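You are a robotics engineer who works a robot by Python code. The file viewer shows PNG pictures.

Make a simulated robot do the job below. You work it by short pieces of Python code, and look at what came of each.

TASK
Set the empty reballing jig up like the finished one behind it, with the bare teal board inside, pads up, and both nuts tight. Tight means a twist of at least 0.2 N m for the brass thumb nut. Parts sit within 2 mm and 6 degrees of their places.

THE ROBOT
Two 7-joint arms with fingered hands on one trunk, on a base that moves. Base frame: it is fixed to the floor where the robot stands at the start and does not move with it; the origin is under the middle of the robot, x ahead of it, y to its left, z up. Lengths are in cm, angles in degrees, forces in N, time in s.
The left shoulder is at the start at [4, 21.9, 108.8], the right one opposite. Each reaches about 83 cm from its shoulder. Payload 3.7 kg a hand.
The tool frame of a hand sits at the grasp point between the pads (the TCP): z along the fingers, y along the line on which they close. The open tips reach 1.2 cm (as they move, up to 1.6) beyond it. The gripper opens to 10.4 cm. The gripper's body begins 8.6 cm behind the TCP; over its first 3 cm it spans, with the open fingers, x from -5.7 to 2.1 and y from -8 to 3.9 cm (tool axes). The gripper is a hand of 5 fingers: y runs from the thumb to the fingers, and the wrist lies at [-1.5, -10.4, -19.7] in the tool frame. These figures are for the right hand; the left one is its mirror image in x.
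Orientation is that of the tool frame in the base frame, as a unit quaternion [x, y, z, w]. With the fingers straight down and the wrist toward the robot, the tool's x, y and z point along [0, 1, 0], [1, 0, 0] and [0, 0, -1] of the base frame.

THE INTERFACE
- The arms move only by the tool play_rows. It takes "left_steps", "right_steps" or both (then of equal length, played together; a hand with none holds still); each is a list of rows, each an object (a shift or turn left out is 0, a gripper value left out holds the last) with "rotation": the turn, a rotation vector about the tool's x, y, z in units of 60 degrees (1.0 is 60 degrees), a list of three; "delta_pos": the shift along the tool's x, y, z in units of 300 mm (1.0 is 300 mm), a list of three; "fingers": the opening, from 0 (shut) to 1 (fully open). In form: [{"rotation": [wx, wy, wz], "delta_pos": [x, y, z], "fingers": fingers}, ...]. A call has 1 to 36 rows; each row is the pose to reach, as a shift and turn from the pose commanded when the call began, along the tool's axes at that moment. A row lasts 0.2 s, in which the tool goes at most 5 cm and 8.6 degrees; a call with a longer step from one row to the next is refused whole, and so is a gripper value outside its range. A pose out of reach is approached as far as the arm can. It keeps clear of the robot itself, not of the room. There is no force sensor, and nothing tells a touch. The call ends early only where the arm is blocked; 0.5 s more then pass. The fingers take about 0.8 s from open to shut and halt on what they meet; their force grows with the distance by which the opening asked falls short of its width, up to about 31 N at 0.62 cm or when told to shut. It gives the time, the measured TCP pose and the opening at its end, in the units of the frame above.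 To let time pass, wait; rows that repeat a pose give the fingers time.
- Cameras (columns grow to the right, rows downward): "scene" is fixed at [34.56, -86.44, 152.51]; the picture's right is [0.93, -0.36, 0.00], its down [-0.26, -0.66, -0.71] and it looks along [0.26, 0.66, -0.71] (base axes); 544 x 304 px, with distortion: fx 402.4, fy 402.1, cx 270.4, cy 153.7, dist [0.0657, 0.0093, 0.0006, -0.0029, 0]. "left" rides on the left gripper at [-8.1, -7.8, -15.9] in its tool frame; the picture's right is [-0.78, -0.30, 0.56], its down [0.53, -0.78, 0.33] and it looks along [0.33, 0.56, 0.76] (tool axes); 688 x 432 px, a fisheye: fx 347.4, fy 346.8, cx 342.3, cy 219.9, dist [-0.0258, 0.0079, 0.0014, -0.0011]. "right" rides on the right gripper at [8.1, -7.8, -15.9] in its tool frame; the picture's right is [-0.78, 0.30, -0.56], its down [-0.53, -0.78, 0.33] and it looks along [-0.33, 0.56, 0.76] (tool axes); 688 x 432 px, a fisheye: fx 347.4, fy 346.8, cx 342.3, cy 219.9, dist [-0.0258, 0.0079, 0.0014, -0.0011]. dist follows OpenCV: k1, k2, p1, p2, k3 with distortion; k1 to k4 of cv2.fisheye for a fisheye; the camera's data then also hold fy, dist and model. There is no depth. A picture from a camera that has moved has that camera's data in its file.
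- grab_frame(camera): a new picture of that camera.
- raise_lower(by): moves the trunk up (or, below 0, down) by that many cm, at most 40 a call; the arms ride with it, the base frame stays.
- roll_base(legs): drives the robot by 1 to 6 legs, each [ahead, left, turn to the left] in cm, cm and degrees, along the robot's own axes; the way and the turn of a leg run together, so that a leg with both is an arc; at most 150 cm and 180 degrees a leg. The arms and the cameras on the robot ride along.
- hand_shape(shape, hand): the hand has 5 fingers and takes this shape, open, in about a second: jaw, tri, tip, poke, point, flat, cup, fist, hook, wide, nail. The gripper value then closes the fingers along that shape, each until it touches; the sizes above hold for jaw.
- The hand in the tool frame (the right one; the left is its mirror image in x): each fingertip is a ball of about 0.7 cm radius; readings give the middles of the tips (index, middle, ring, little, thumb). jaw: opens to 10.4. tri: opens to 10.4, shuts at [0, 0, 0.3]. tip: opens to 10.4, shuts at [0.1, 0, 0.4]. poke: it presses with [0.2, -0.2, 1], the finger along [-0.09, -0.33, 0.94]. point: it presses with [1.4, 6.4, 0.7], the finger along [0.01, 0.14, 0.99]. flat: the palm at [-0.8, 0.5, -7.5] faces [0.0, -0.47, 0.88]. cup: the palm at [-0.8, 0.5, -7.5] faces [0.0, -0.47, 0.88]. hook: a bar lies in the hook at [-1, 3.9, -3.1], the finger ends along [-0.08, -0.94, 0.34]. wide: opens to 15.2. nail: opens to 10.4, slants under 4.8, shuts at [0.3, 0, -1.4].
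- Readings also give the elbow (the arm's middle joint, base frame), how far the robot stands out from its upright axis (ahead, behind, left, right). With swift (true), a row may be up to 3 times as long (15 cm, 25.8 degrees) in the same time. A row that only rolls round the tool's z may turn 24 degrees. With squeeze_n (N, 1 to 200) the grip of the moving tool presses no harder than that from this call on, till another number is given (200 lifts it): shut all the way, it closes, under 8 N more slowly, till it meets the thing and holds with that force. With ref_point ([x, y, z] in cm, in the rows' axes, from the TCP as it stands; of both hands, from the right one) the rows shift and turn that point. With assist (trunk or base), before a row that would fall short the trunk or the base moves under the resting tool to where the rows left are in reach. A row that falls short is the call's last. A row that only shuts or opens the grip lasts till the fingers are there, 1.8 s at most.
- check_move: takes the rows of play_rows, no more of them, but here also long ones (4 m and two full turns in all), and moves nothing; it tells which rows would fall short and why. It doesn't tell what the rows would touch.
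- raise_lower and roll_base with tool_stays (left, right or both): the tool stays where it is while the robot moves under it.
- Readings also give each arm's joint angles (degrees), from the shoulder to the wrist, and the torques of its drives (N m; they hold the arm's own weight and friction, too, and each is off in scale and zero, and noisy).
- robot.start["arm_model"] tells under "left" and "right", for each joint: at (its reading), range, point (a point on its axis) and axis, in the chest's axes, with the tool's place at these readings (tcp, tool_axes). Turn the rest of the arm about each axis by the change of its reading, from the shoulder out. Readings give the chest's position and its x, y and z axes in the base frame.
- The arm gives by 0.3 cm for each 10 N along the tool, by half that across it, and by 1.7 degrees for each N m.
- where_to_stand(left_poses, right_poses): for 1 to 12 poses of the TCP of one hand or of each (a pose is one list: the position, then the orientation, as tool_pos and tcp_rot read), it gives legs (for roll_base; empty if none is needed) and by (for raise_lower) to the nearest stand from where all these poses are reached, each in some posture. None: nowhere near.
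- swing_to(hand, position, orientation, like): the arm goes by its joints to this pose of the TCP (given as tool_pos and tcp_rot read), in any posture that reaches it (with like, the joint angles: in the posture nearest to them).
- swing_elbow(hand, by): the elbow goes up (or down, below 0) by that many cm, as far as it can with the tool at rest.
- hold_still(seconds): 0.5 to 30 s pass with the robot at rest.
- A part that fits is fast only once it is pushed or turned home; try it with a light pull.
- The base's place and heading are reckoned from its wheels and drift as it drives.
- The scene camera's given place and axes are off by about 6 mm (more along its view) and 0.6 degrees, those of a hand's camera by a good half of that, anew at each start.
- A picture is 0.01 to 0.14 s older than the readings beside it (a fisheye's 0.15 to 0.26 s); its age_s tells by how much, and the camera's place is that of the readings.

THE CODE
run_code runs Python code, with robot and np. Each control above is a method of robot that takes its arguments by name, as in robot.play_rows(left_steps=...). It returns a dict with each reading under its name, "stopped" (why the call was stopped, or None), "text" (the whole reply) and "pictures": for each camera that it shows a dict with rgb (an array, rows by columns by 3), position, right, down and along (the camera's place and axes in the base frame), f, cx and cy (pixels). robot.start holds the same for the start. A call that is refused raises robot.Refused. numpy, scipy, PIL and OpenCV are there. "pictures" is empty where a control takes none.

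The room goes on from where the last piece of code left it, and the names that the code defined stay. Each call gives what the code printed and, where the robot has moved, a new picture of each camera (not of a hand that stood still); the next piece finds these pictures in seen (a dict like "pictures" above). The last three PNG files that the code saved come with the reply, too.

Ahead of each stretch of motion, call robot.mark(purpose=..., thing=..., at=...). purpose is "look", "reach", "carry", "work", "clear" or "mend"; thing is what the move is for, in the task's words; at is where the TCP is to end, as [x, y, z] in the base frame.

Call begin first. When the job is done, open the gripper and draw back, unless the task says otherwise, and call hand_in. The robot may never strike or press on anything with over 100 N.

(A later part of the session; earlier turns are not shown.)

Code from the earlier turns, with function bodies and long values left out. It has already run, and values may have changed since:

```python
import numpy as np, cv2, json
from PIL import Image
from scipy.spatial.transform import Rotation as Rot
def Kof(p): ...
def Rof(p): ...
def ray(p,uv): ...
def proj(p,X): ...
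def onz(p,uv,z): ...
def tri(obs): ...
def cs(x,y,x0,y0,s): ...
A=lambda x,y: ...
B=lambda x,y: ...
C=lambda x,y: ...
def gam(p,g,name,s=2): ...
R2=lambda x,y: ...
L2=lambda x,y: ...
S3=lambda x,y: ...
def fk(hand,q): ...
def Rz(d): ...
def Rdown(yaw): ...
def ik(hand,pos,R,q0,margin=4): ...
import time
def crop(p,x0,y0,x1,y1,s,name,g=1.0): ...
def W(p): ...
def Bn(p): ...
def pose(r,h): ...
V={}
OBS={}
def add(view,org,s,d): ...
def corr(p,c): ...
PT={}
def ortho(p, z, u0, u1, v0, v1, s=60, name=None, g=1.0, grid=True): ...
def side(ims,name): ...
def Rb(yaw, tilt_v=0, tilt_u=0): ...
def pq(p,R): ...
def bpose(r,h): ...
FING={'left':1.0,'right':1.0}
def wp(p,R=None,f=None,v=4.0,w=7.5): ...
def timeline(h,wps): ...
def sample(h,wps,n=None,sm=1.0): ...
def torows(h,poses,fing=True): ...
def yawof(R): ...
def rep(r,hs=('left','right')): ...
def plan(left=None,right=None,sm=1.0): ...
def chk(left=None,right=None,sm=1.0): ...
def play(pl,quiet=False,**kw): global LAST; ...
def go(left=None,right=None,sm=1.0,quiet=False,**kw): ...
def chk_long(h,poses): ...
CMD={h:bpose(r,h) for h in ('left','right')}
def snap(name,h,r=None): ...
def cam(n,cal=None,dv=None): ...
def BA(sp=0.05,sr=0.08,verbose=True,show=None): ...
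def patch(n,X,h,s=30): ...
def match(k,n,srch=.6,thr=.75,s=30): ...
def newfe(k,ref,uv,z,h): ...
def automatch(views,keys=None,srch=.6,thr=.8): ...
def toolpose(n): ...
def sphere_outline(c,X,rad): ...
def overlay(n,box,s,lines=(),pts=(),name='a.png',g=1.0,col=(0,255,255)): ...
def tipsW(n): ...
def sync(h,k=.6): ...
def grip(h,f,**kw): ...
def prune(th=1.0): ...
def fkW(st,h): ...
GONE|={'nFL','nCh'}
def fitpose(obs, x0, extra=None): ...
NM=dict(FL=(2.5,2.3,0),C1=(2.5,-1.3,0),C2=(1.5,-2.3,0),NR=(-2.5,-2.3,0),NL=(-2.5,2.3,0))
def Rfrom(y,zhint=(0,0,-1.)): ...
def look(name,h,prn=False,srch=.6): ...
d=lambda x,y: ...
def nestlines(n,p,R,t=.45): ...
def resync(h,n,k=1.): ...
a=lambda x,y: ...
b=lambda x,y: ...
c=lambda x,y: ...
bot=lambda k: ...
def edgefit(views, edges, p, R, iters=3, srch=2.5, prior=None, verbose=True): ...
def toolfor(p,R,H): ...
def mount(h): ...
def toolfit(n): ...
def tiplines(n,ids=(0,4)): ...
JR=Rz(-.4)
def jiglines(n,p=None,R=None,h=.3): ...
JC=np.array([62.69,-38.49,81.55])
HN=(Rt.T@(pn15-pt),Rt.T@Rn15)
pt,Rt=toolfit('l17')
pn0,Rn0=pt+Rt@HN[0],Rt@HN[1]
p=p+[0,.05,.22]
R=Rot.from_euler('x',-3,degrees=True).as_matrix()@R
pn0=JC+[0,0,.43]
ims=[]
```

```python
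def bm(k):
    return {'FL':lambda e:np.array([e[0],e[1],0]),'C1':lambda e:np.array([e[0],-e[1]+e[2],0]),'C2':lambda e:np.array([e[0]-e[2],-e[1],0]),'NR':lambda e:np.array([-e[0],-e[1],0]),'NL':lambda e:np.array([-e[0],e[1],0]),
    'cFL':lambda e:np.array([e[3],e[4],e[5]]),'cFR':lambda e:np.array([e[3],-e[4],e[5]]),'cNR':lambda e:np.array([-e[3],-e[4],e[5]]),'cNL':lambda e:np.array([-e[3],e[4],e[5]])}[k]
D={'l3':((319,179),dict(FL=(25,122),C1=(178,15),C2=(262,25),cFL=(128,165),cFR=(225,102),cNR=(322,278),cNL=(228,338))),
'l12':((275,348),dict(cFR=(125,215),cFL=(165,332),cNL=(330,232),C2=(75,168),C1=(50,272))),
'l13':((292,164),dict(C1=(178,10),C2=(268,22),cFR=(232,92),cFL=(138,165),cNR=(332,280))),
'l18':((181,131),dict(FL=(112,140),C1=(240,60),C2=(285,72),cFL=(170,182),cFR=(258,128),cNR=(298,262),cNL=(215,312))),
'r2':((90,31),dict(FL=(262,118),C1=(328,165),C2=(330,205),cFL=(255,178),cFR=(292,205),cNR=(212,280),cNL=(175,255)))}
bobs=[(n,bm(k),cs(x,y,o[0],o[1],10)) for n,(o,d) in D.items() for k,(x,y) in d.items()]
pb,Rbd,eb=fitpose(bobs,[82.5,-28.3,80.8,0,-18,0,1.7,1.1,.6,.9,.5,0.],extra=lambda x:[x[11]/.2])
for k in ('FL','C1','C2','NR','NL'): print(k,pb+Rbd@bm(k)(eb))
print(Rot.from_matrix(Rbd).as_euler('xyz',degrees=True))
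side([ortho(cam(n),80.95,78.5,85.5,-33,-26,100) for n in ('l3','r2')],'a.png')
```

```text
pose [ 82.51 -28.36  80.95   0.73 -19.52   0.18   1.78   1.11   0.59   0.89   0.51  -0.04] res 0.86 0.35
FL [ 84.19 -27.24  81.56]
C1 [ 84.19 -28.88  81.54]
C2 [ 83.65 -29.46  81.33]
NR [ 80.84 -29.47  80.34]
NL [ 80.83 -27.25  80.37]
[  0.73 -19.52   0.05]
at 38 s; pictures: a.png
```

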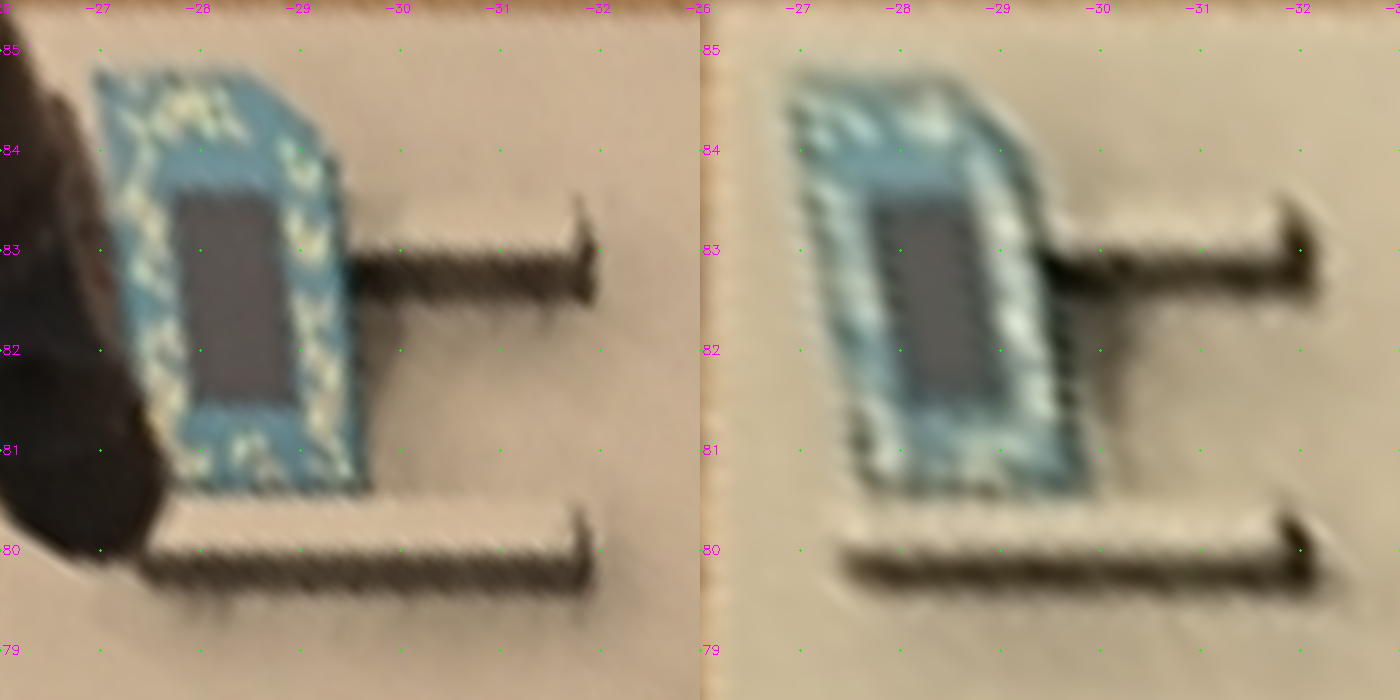

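```python
resync('left','l18',1.)
p,R=CMD['left']
robot.mark(purpose="clear",thing="black nest",at=list(W([65,-36.5,88])))
r=go(left=[wp(p+[0,.4,3],v=2),wp([65,-36.5,88],Rb(-15),.8,v=3)],quiet=True)
robot.mark(purpose="reach",thing="teal board",at=list(W([81,-28.35,84])))
r=robot.hand_shape(shape='nail',hand='left'); LAST=r; FING['left']=1.; rep(r,['left'])
Rg=Rb(-90,-19.5); nb=Rbd[:,2]
ph=pb+Rbd@[-.3,0,0]+nb*3.2
wps=[wp(ph+nb*2.5,Rg,.33,w=8),wp(ph,v=1.5)]
chk(left=wps)
r=go(left=wps)
l19=look('l19','left'); r19=look('r19','right'); s19=look('s19','scene')
overlay('l19',(280,200,440,380),6,tiplines('l19'),name='a.png',g=.55)
crop(r19,70,0,170,100,10,'b.png',.6)
```

```text
t 41.0 stopped None
left [ 65.21 -36.44  87.89] err [ 0.21  0.06 -0.11] [-0.01 -0.16 -0.13] yaw -15.1 w 9.95 
  q [84.7, 9.2, -87.3, 112.6, 48.7, -91.7, 86.3] tq [12.66, 0.2, 7.27, 0.16, -0.76, 0.09, 0.05] 
  tips [[-0.04, 5.64, 0.22], [0.93, -0.4, -4.75], [2.45, -0.69, -5.64], [3.62, -0.77, -6.2], [0.05, -6.05, 0.23]]
13 rows: every row is in reach
left fingertips at the last pose, as now bent (base frame): [[73.8, -48.3, 83.5], [74.0, -42.2, 88.5], [75.3, -42.2, 89.9], [76.1, -42.2, 90.8], [75.9, -36.9, 83.6]]
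t 44.0 stopped None
left [ 81.21 -28.26  83.68] err [ 0.05  0.13 -0.18] [ 0.06 -0.04  0.13] yaw -89.9 w 3.48 
  q [82.3, 25.1, -89.4, 80.8, 92.7, -45.9, -44.6] tq [15.79, 1.07, 7.82, 0.24, 0.01, 0.82, 0.15] 
  tips [[-0.2, 2.3, -1.42], [0.93, -0.4, -4.75], [2.58, -0.72, -5.51], [3.73, -0.73, -6.22], [-0.16, -2.51, -1.49]]
l19 8; 

l19 tool [ 81.22 -28.18  83.71] dv [-0.07 -0.04  0.05  0.01 -0.01  0.03]
r19 19; 
drop r19 board 1.2; 
r19 tool [ 57.55 -64.56 108.53] dv [-0.01 -0.03  0.01 -0.03 -0.01  0.07]
s19 12;
at 44 s; pictures: scene, left, a.png, b.png
```

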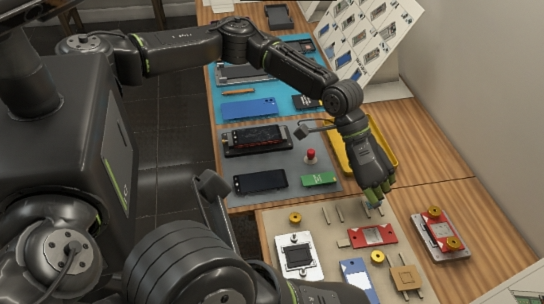

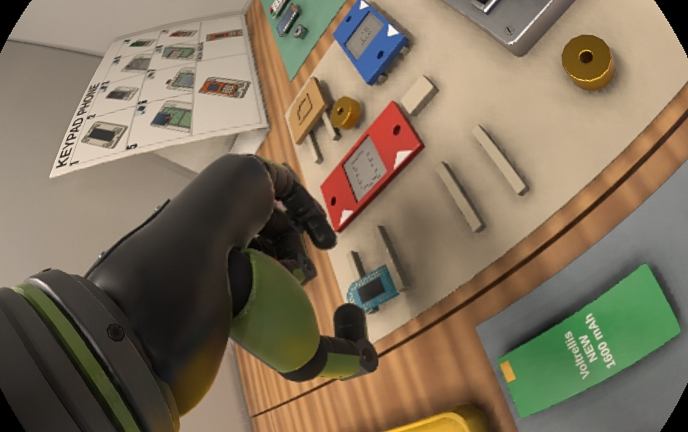

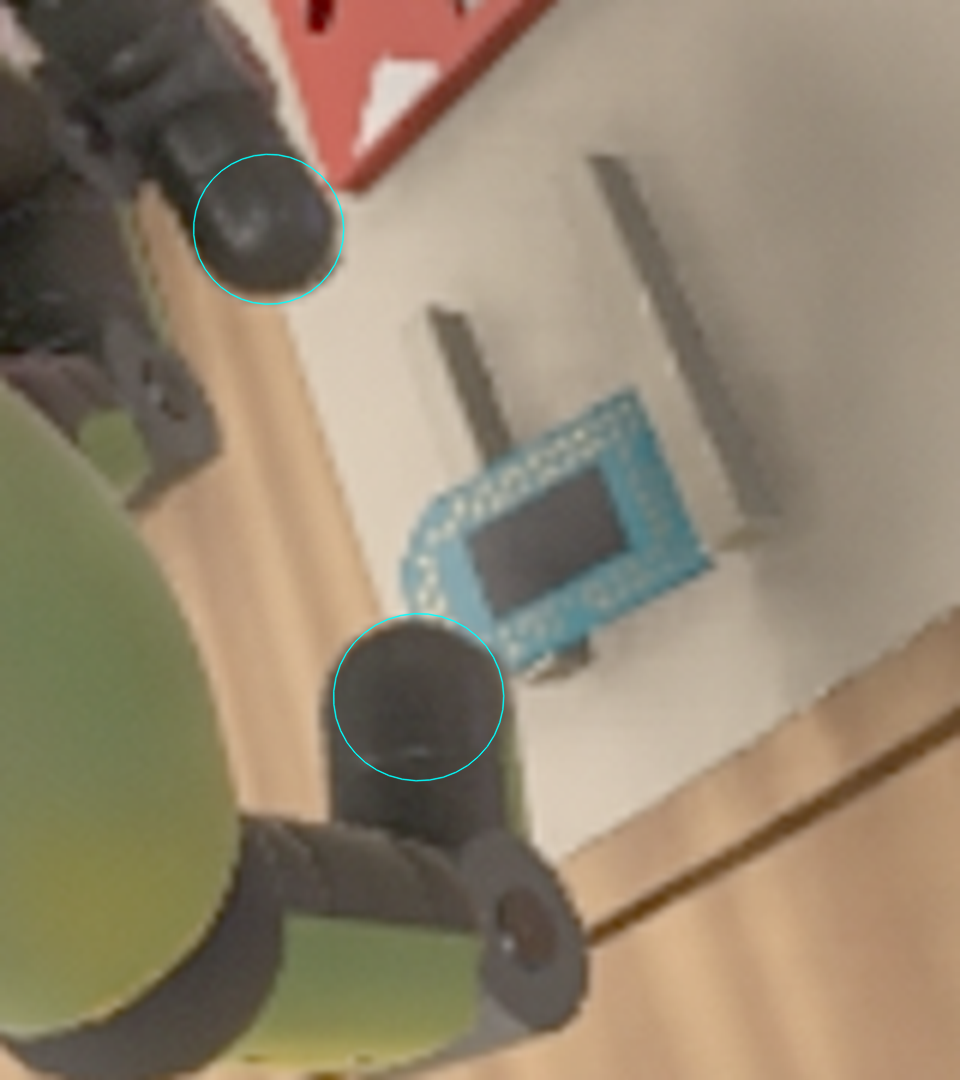

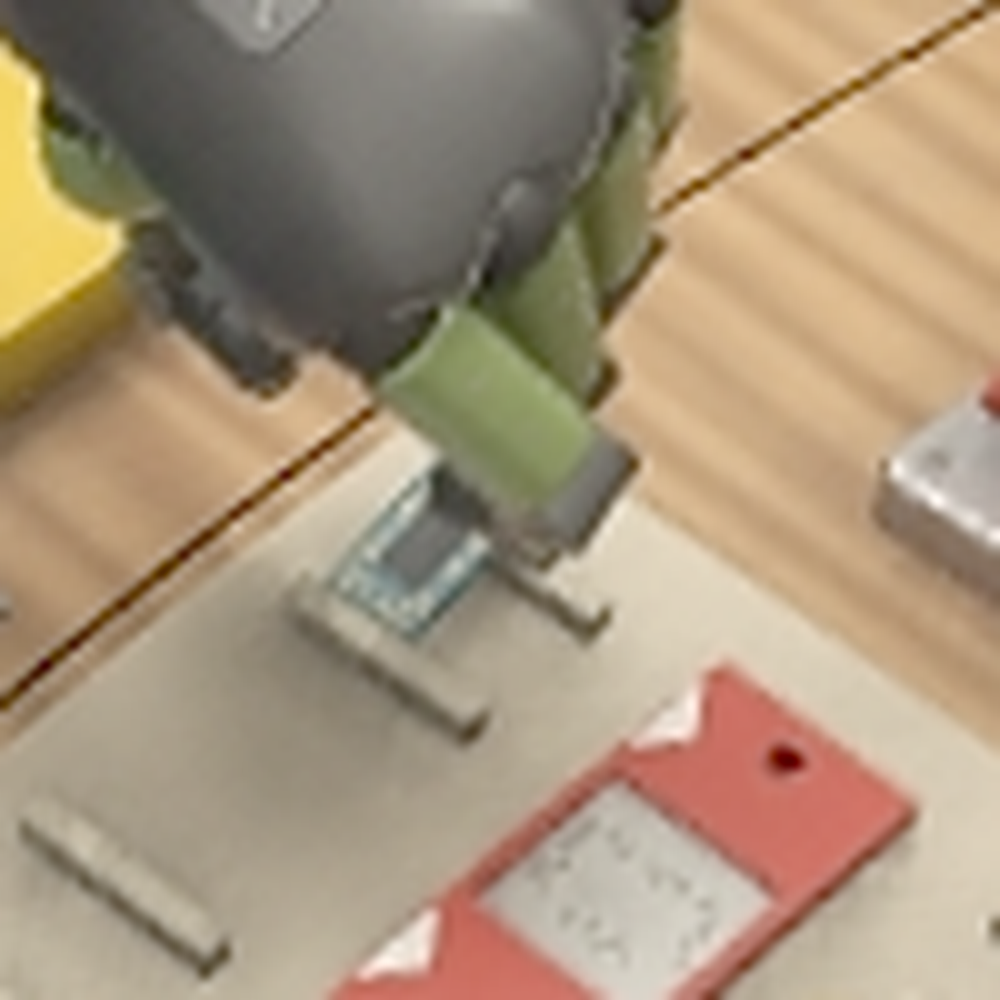

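```python
def onplane(n,uv,p0,nrm):
    c=cam(n); d=Bn(ray(c,uv)[0]); o=Bn(c['position']); return o+d*((p0-o)@nrm)/(d@nrm)
pt,Rt=toolfit('l19')
print('thumb joint',Rt.T@(onplane('l19',cs(522,930,280,200,6),pt+Rt@[-1.0,0,0],Rt[:,0])-pt))
print('thumb tip',Rt.T@(onplane('l19',cs(418,700,280,200,6),pt+Rt@[-.16,0,0],Rt[:,0])-pt))
D['l19']=((280,200),dict(NR=(632,388),NL=(715,566),C2=(437,500),C1=(400,568),cFR=(466,540),cNR=(596,465),cNL=(632,548),cFL=(495,618)))
bobs=[(n,bm(k),cs(x,y,o[0],o[1],6 if n=='l19' else 10)) for n,(o,d) in D.items() for k,(x,y) in d.items()]
pb,Rbd,eb=fitpose(bobs,[82.5,-28.3,80.8,0,-18,0,1.7,1.1,.6,.9,.5,0.],extra=lambda x:[x[11]/.2])
for k in ('FL','C1','C2','NR','NL'): print(k,pb+Rbd@bm(k)(eb))
def toolortho(n,x,y0,y1,z0,z1,s=100,g=.5):
    pt,Rt=toolfit(n); yy,zz=np.meshgrid(y0+(np.arange(int((y1-y0)*s))+.5)/s,z0+(np.arange(int((z1-z0)*s))+.5)/s)
    m=proj(cam(n),W(pt+np.c_[np.full(yy.size,x),yy.ravel(),zz.ravel()]@Rt.T)).reshape(*yy.shape,2).astype(np.float32)
    return (255*(cv2.remap(V[n]['p']['rgb'],m[...,0],m[...,1],cv2.INTER_CUBIC)/255.)**g).astype(np.uint8)
crop(r19,75,15,140,65,16,'a.png',.5); crop(s19,350,175,405,220,18,'b.png',.5); crop(l19,300,200,400,385,6,'c.png',.35)
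```

```text
thumb joint [-1.   -4.98 -2.71]
thumb tip [-0.16 -2.54 -1.51]
pose [ 82.58 -28.3   80.86   0.09 -21.58  -0.59   1.69   1.11   0.58   0.87   0.5   -0.07] res 1.81 0.5
FL [ 84.16 -27.21  81.48]
C1 [ 84.14 -28.85  81.48]
C2 [ 83.6  -29.42  81.26]
NR [ 81.   -29.39  80.24]
NL [ 81.03 -27.18  80.24]
at 44 s; pictures: a.png, b.png, c.png
```

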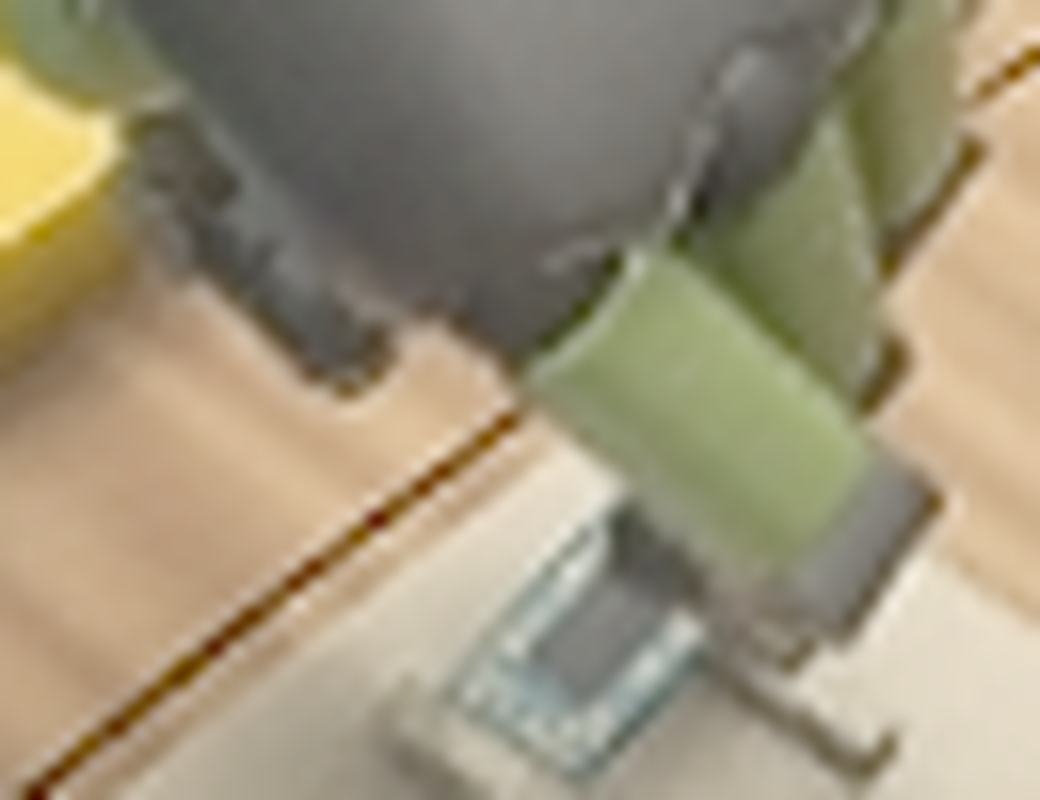

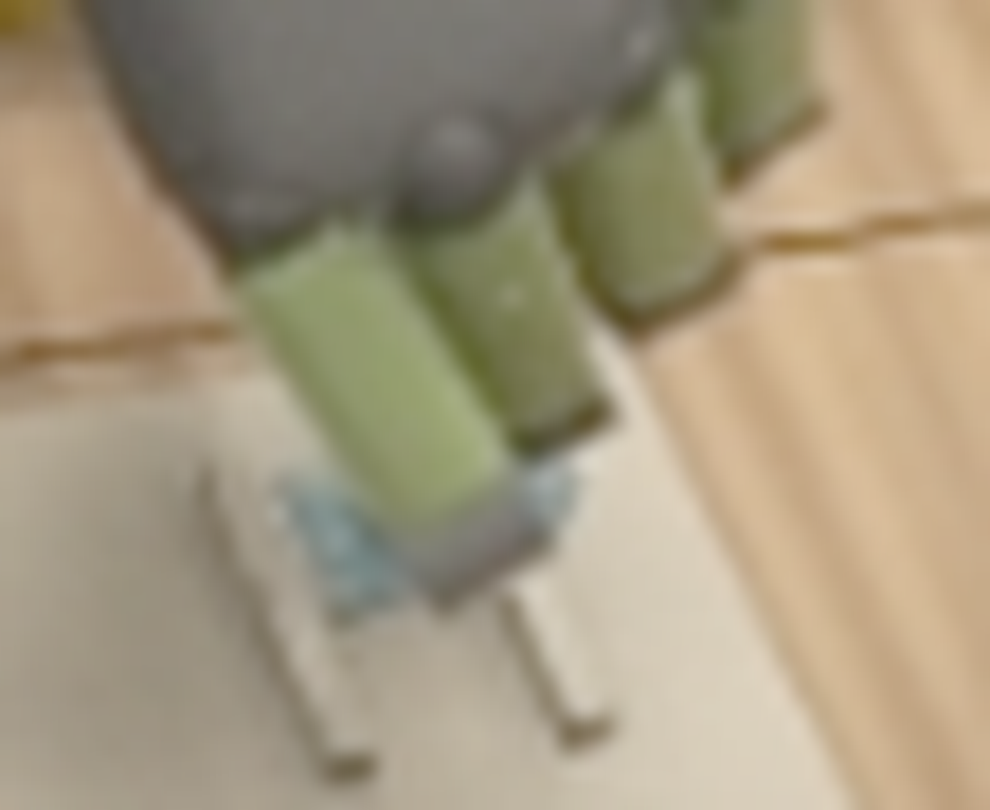

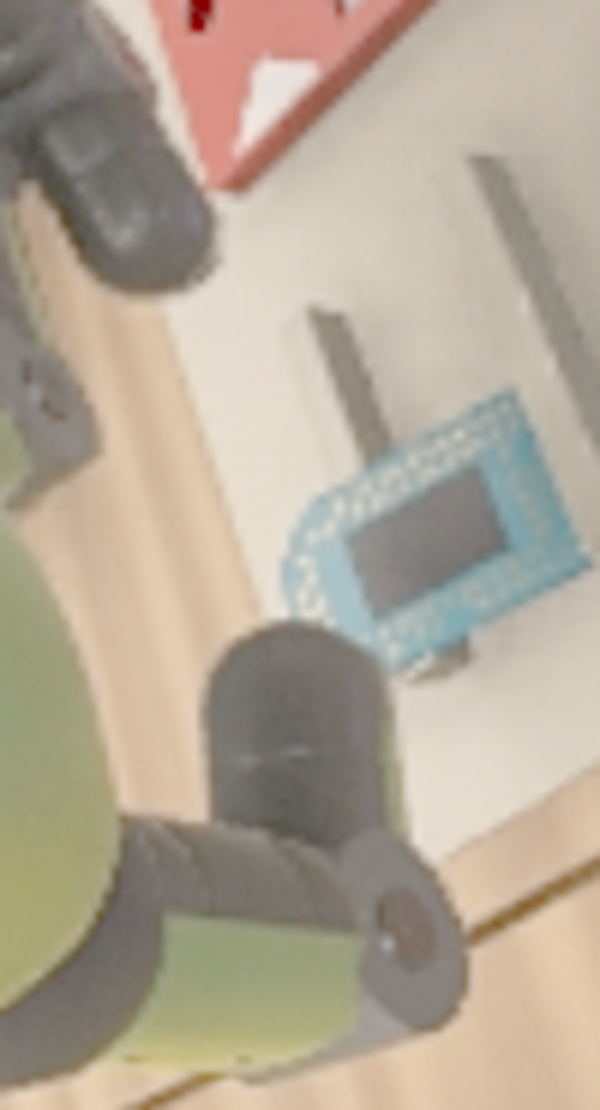

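```python
resync('left','l19',1.)
Rg=Rb(-90.3,-19.5); mid=np.array([-.2,-.1,-1.44])
pg=np.array([82.14,-28.32,80.85])-Rg@mid; print(pg)
robot.mark(purpose="reach",thing="teal board",at=list(W(pg)))
r=go(left=[wp(pg-Rg[:,2]*1.2,Rg,v=1.6),wp(pg,v=.6)])
l20=look('l20','left')
pt,Rt=toolfit('l20'); T=pt+np.array(LAST['left_fingertips'])[[0,4]]@Rt.T; print(T,(T-pb)@Rbd)
overlay('l20',(280,190,440,380),6,tiplines('l20'),name='a.png',g=.55)
```

```text
[ 82.81 -28.42  79.56]
t 45.4 stopped None
left [ 82.84 -28.47  79.68] err [ 0.03 -0.05  0.12] [ 0.02  0.08 -0.04] yaw -90.3 w 3.5 
  q [78.6, 21.7, -90.0, 73.1, 94.9, -43.6, -51.6] tq [15.35, -0.05, 7.84, 0.01, 0.24, 0.8, 0.04] 
  tips [[-0.2, 2.3, -1.42], [0.93, -0.4, -4.75], [2.58, -0.72, -5.51], [3.73, -0.73, -6.22], [-0.16, -2.51, -1.49]]
l20 4; 

l20 tool [ 82.82 -28.57  79.76] dv [ 0.01 -0.02 -0.08 -0.01 -0.03 -0.03]
[[ 82.15 -30.86  81.02]
 [ 82.19 -26.06  81.11]] [[-0.32 -2.57  0.31]
 [-0.29  2.24  0.38]]
at 45 s; pictures: scene, left, a.png
```

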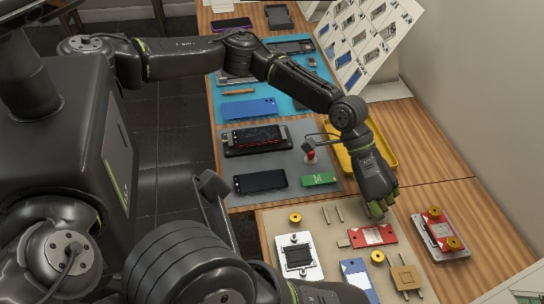

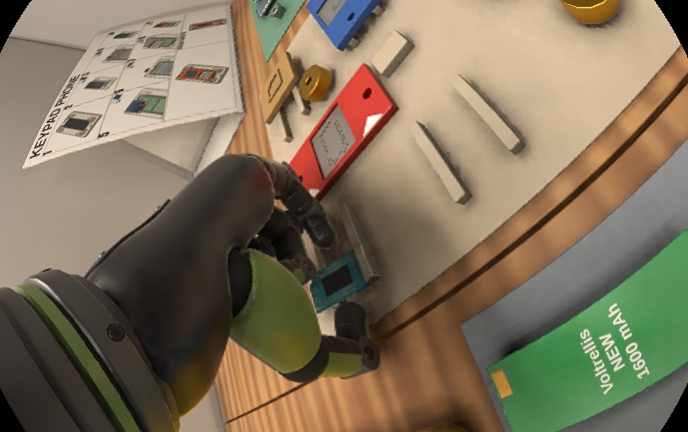

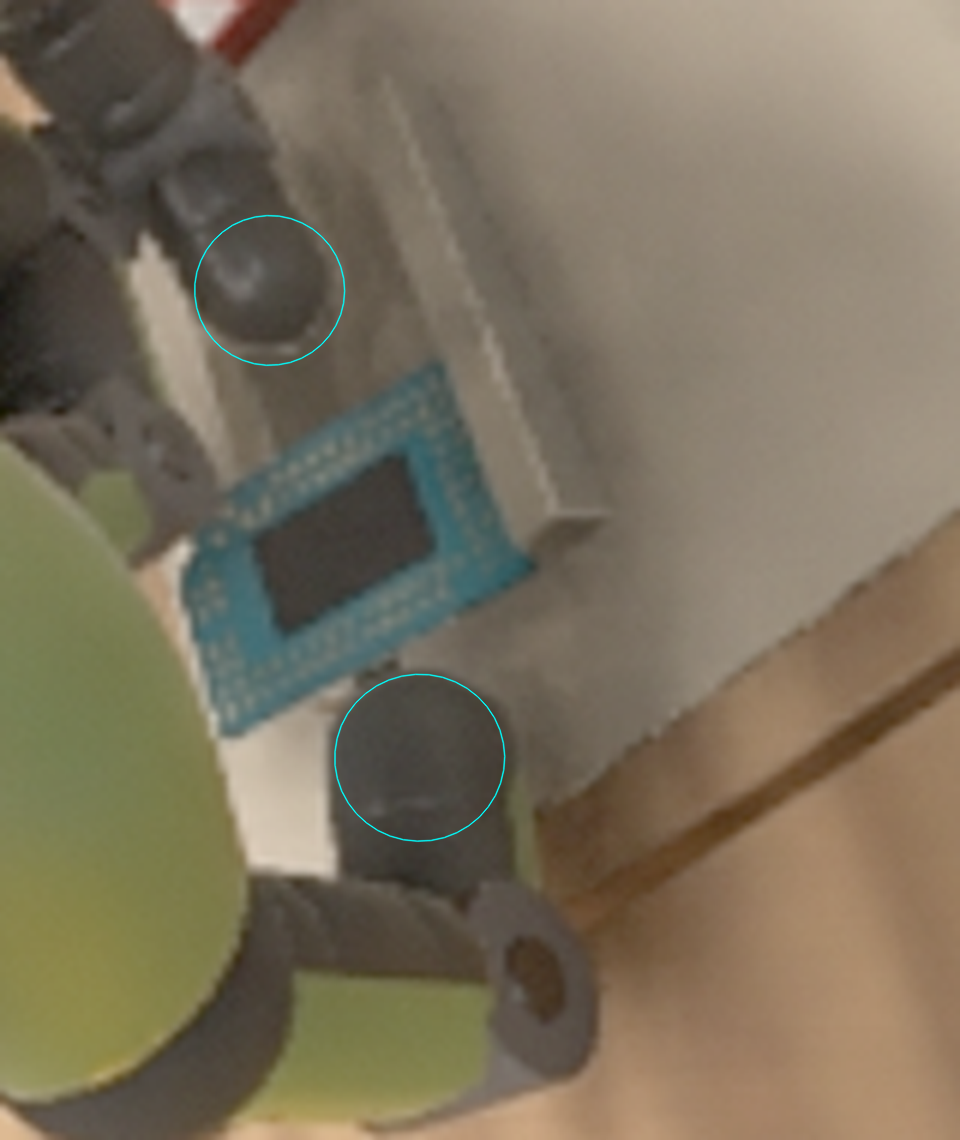

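```python
def cmp(ns,box,s,g=.4,name='a.png'):
    side([overlay(n,box,s,name=None,g=g) for n in ns],name)
cmp(['l19','l20'],(290,195,360,265),12)
print([k for v,k in OBS if v=='l20'])
D['l20']=((280,190),dict(NL=(535,567),FL=(225,740),C1=(180,585),cFR=(252,540),cNR=(402,452),cNL=(440,548),cFL=(287,636)))
for k,(x,y) in D['l20'][1].items(): print(k,proj(cam('l20'),W(pb+Rbd@bm(k)(eb)))[0]-cs(x,y,280,190,6))
```

```text
['redh1', 'rt1', 'blueh1', 'gmat']
NL [0.13 0.89]
FL [ 0.06 -0.09]
C1 [-0.11 -0.46]
cFR [-0.02  1.3 ]
cNR [0.41 1.15]
cNL [-0.13  1.41]
cFL [-0.87  1.31]
at 45 s; pictures: a.png
```

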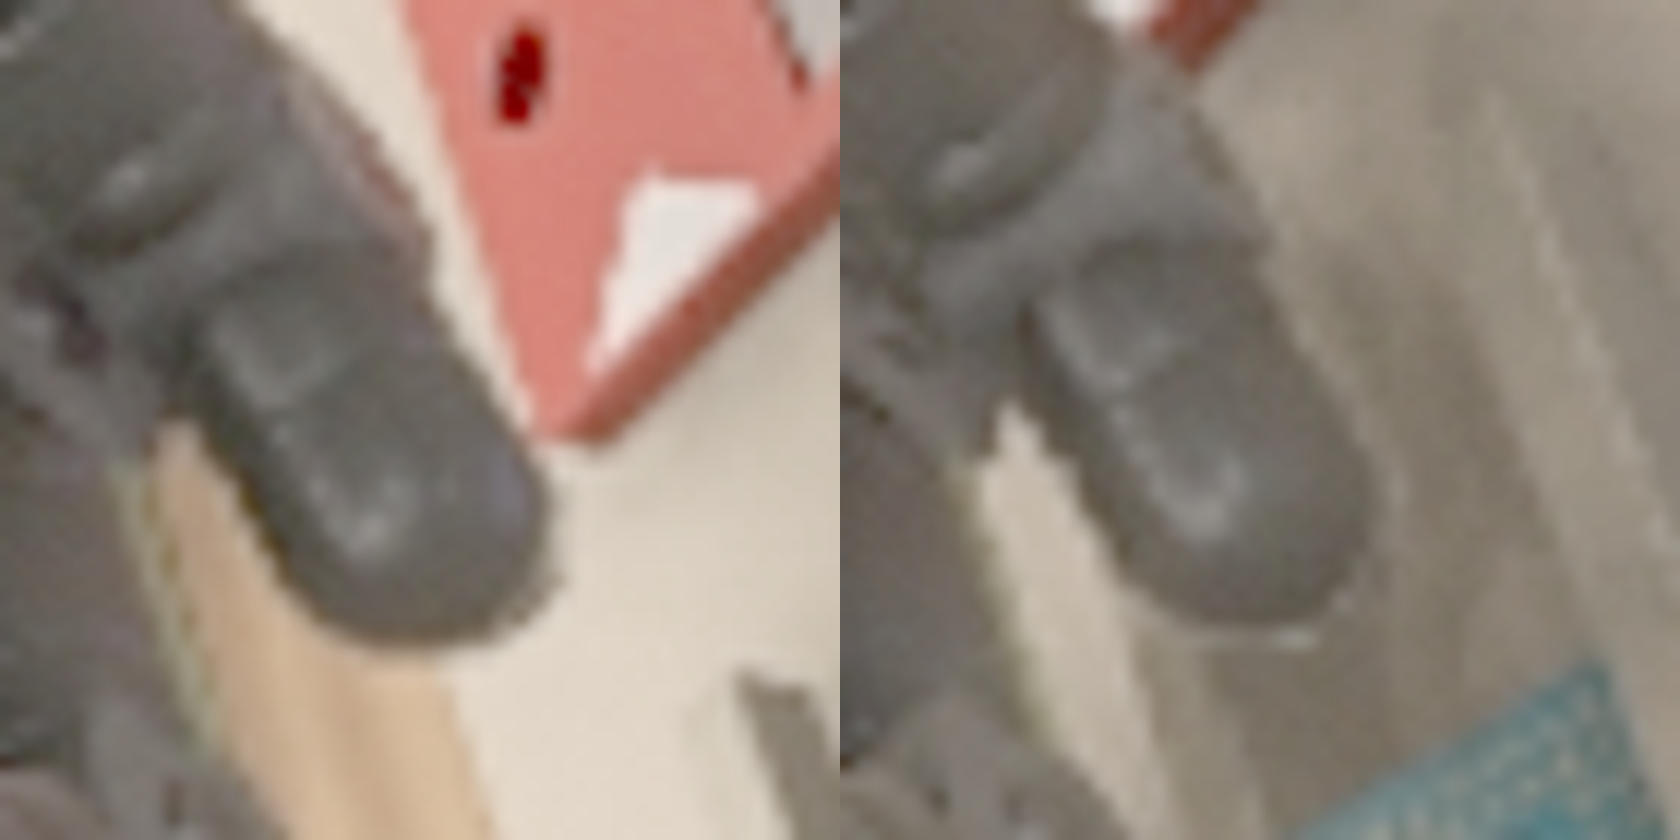

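```python
p,R=CMD['left']; p=p+[0,.13,-.22]
r=play({'left':[(p,R,.33),(p,R,.33),(p,R,0.)]},squeeze_n=5)
l21=look('l21','left')
pt,Rt=toolfit('l21'); T=pt+np.array(LAST['left_fingertips'])[[0,4]]@Rt.T; print(T,(T-pb)@Rbd)
overlay('l21',(280,190,440,380),6,tiplines('l21'),name='a.png',g=.55)
```

```text
t 46.5 stopped None
left [ 82.85 -28.49  79.64] err [ 0.05 -0.19  0.3 ] [-0.32 -0.07  0.01] yaw -90.3 w 2.53 
  q [78.4, 21.8, -89.8, 73.1, 94.9, -43.3, -51.9] tq [13.61, 2.15, 5.64, -0.45, -0.09, 0.16, 0.05] 
  tips [[-0.16, 1.88, -1.46], [0.93, -0.4, -4.75], [2.58, -0.72, -5.51], [3.73, -0.73, -6.22], [-0.16, -1.99, -1.55]]
l21 3; 

l21 tool [ 82.84 -28.56  79.75] dv [ 0.01  0.15  0.05 -0.06 -0.03 -0.01]
[[ 82.19 -30.44  81.08]
 [ 82.18 -26.57  81.16]] [[-0.26 -2.14  0.34]
 [-0.28  1.73  0.43]]
at 46 s; pictures: scene, left, a.png
```

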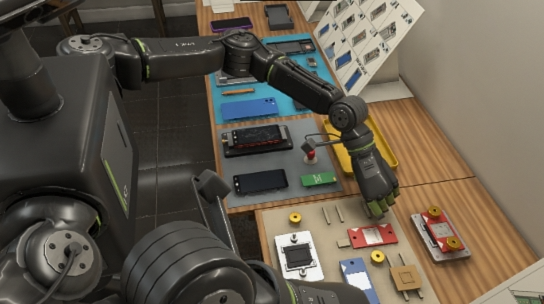

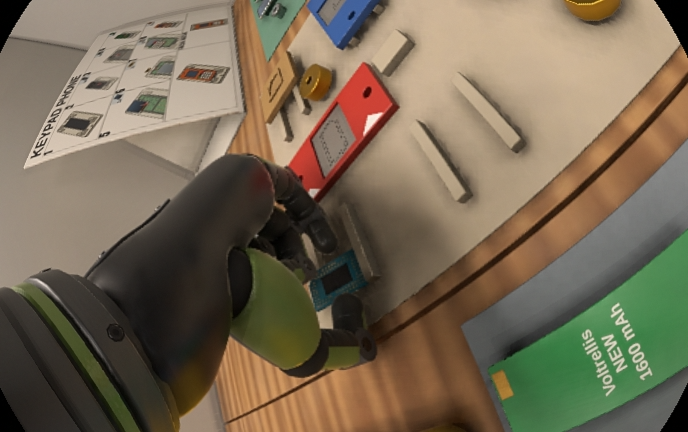

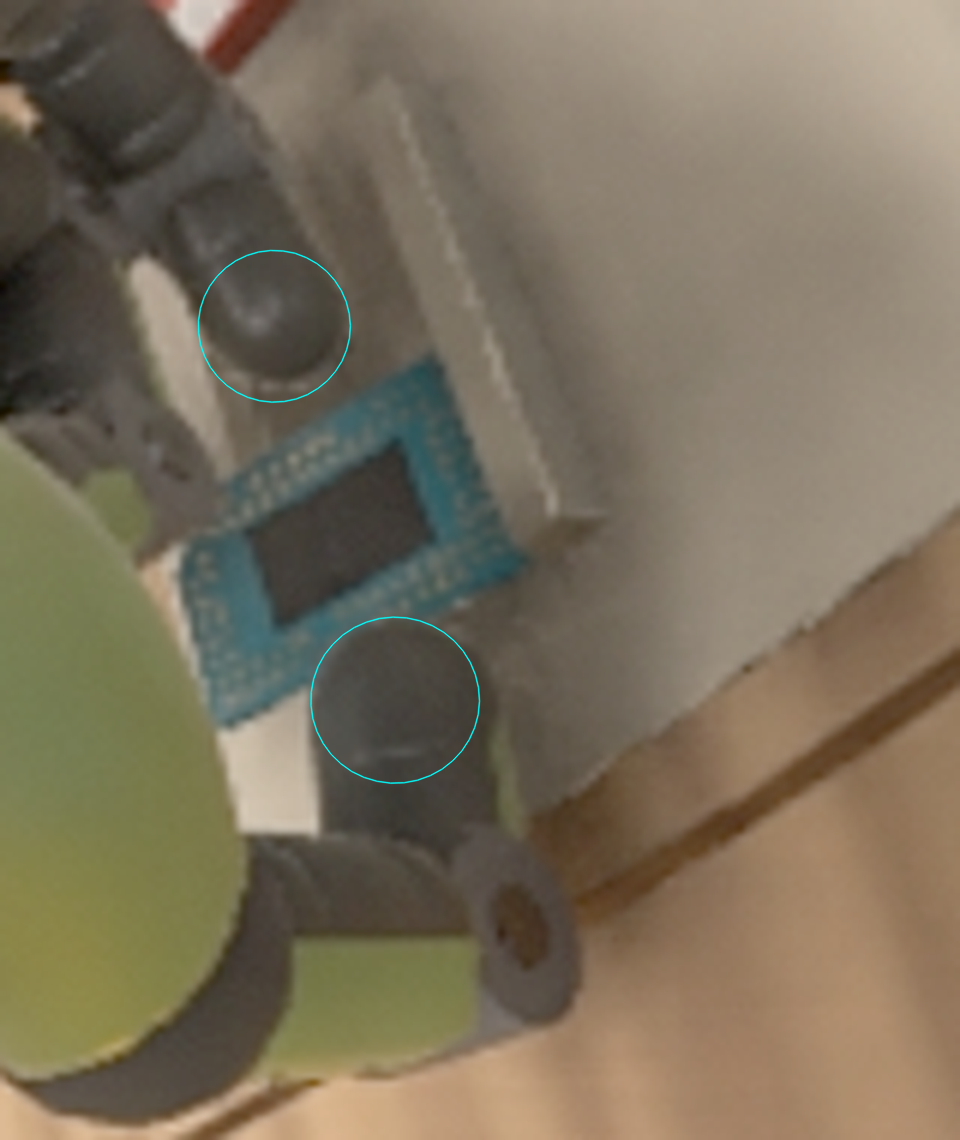

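```python
p,R=CMD['left']; p=p+[0,0,.15]
r=play({'left':[(p,R,0.)]*4})
l22=look('l22','left')
pt,Rt=toolfit('l22'); T=pt+np.array(LAST['left_fingertips'])[[0,4]]@Rt.T; print(T,(T-pb)@Rbd)
overlay('l22',(290,210,410,350),8,tiplines('l22'),name='a.png',g=.55)
```

```text
t 47.8 stopped None
left [ 82.77 -28.41  79.88] err [-0.04 -0.12  0.39] [ 0.03 -0.04 -0.04] yaw -90.3 w 1.68 
  q [78.5, 21.9, -89.9, 73.2, 94.8, -43.5, -51.8] tq [14.09, 0.83, 6.06, 0.1, 0.09, 0.45, 0.05] 
  tips [[-0.27, 1.57, -1.34], [0.92, -0.39, -5.56], [2.53, -0.7, -6.29], [3.58, -0.67, -6.75], [-0.39, -1.5, -1.47]]
l22 3; 

l22 tool [ 82.87 -28.44  79.75] dv [ 0.06  0.04 -0.04 -0.03 -0.01 -0.02]
[[ 82.16 -30.01  80.92]
 [ 82.02 -26.94  81.01]] [[-0.36 -1.72  0.21]
 [-0.49  1.35  0.35]]
at 48 s; pictures: scene, left, a.png
```

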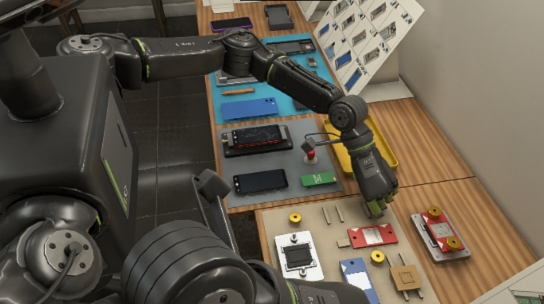

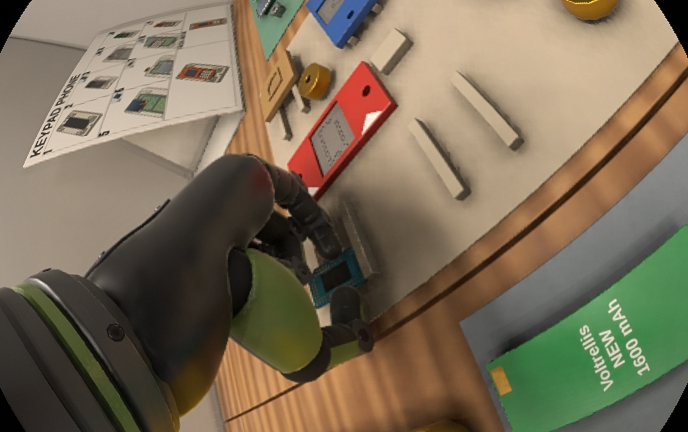

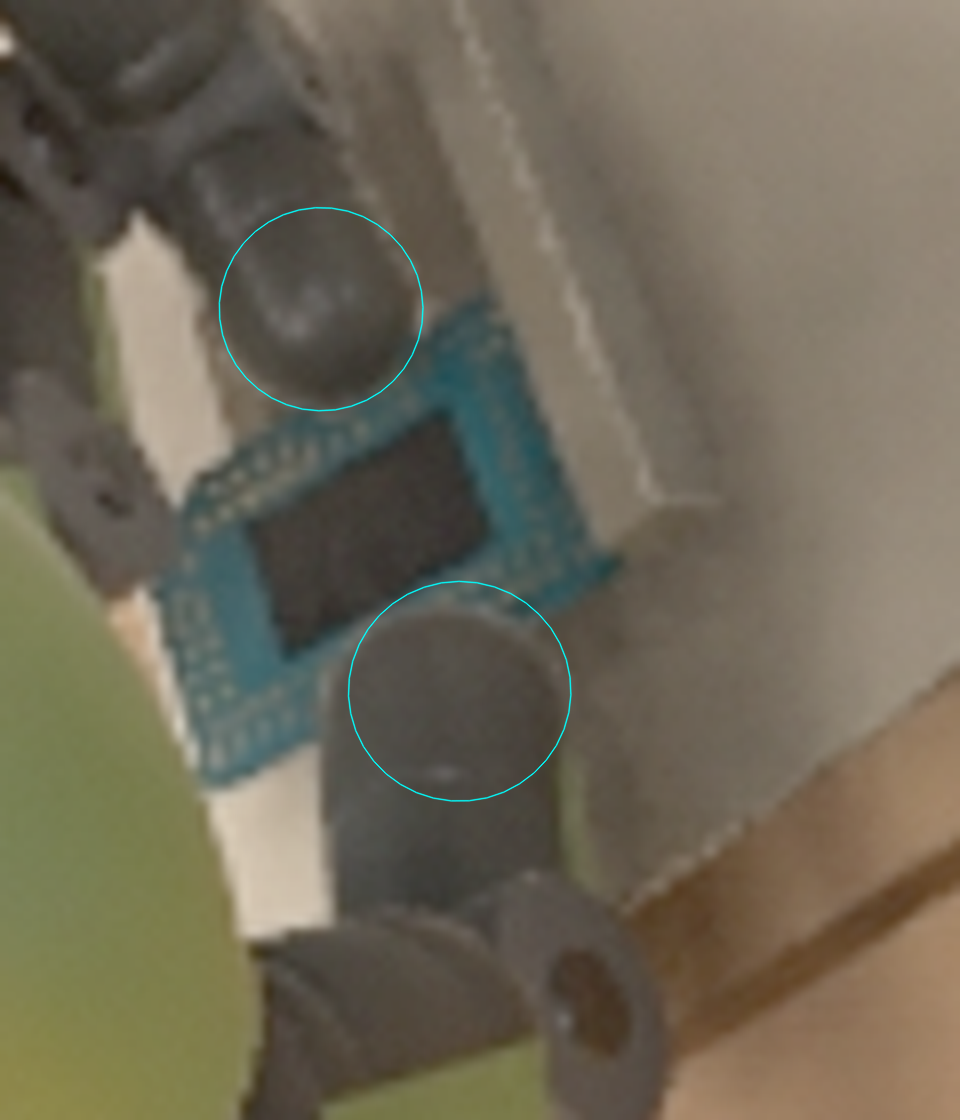

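```python
GONE|={'board'}
robot.mark(purpose="carry",thing="teal board",at=list(W([82,-28.5,82.2])))
p,R=CMD['left']
r=go(left=[wp(p+[-.15,0,1.0],v=.6),wp(p+[-.8,-.2,2.8],v=.8)])
l23=look('l23','left'); r23=look('r23','right'); s23=look('s23','scene')
overlay('l23',(290,210,410,350),8,name='a.png',g=.55); crop(r23,75,15,140,75,14,'b.png',.5)
```

```text
t 49.5 stopped None
left [ 82.04 -28.61  82.31] err [ 0.03 -0.12  0.02] [ 0.15 -0.03 -0.02] yaw -90.3 w 1.12 
  q [82.2, 23.2, -90.8, 77.0, 95.3, -44.8, -48.1] tq [16.41, 1.06, 8.02, -0.05, 0.25, 0.73, 0.07] 
  tips [[-0.31, 1.11, -1.44], [0.9, -0.33, -5.43], [2.48, -0.66, -6.13], [3.67, -0.84, -6.51], [-0.31, -1.47, -1.6]]
l23 7; 

l23 tool [ 82.16 -28.55  82.36] dv [-0.1   0.1  -0.   -0.06 -0.03 -0.01]
r23 19; 

r23 tool [ 57.54 -64.57 108.53] dv [-0.01 -0.02  0.   -0.02 -0.02  0.05]
s23 12;
at 50 s; pictures: scene, left, a.png, b.png
```

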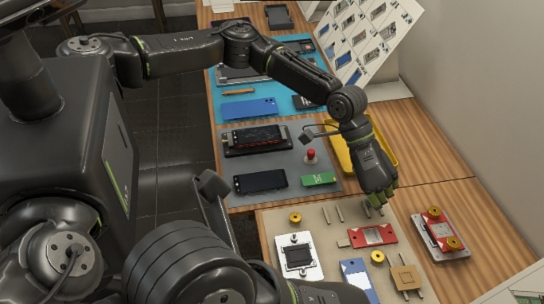

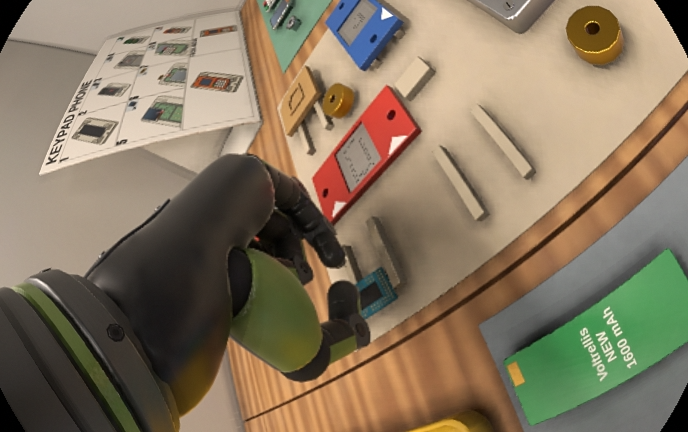

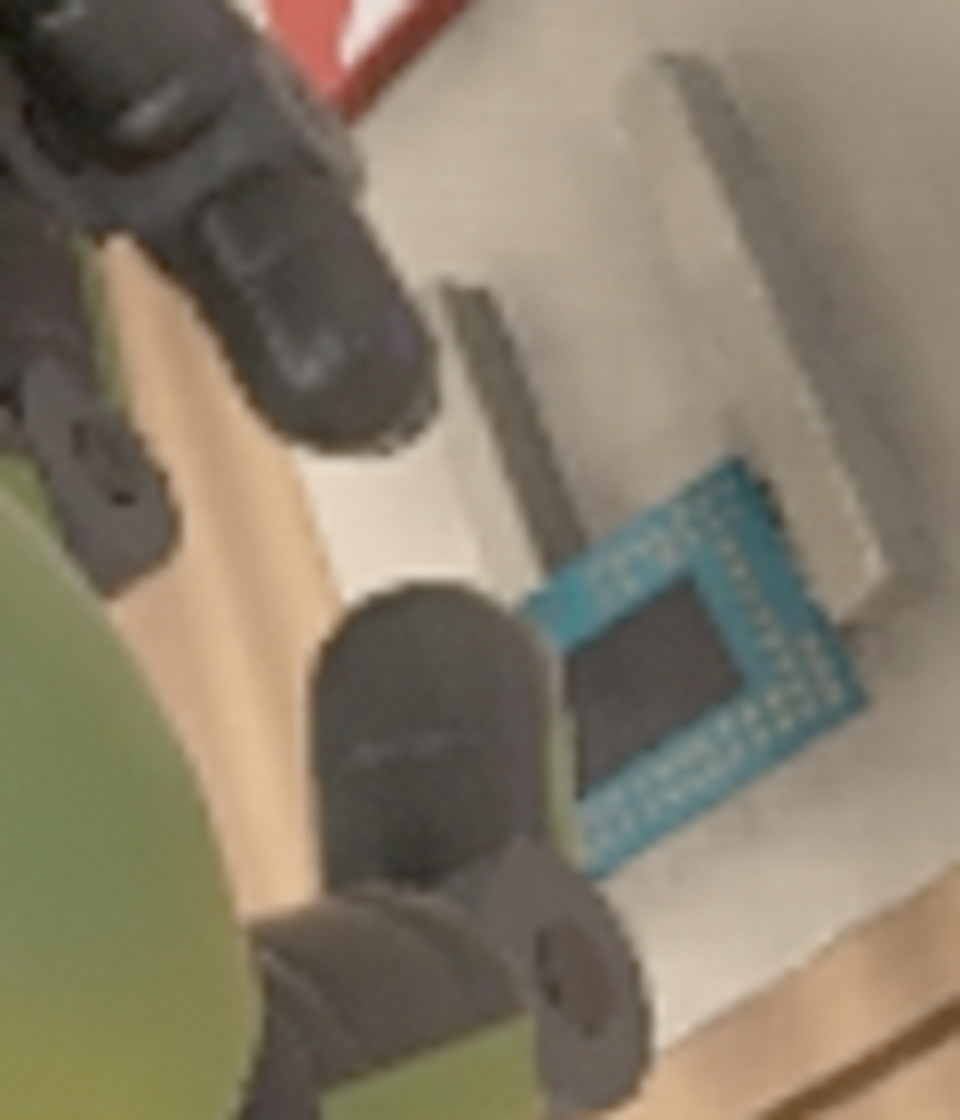

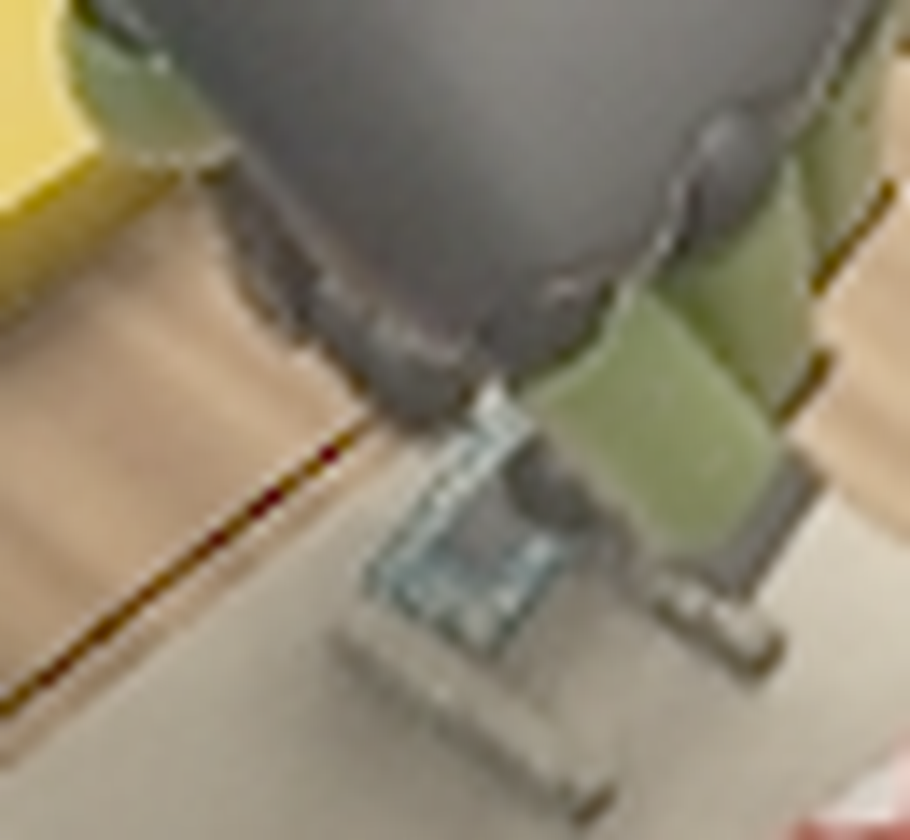

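```python
time.sleep(1.0)
l23b=robot.grab_frame(camera='left')['pictures']['left']
eb=np.array([1.75,1.11,.6,.88,.5,.06])
a=lambda x,y:cs(x,y,290,210,8); b=lambda x,y:cs(x,y,75,15,14)
o=[('l23',bm('NR')(eb),a(738,452)),('l23',bm('NL')(eb),a(870,705)),('l23',bm('cNR')(eb),a(692,572)),('l23',bm('cNL')(eb),a(750,690)),('r23',bm('NL')(eb),b(362,580)),('r23',bm('NR')(eb),b(495,660))]
pb2,Rb2,_=fitpose(o,[82.5,-28.3,80.9,0,-15,0])
for k in ('FL','C1','C2','NR','NL'): print(k,pb2+Rb2@bm(k)(eb))
crop(l23b,290,210,410,350,8,'a.png',.55); s=robot.grab_frame(camera='scene')['pictures']['scene']; crop(s,350,180,400,222,20,'b.png',.5)
crop(robot.grab_frame(camera='right')['pictures']['right'],85,25,140,75,18,'c.png',.5)
```

```text
pose [ 82.9  -27.87  80.25  -5.33  -1.65   0.23] res 0.9 0.41
FL [ 84.64 -26.75  80.2 ]
C1 [ 84.65 -28.37  80.35]
C2 [ 84.05 -28.97  80.39]
NR [ 81.15 -28.98  80.31]
NL [ 81.14 -26.77  80.1 ]
at 50 s; pictures: a.png, b.png, c.png
```

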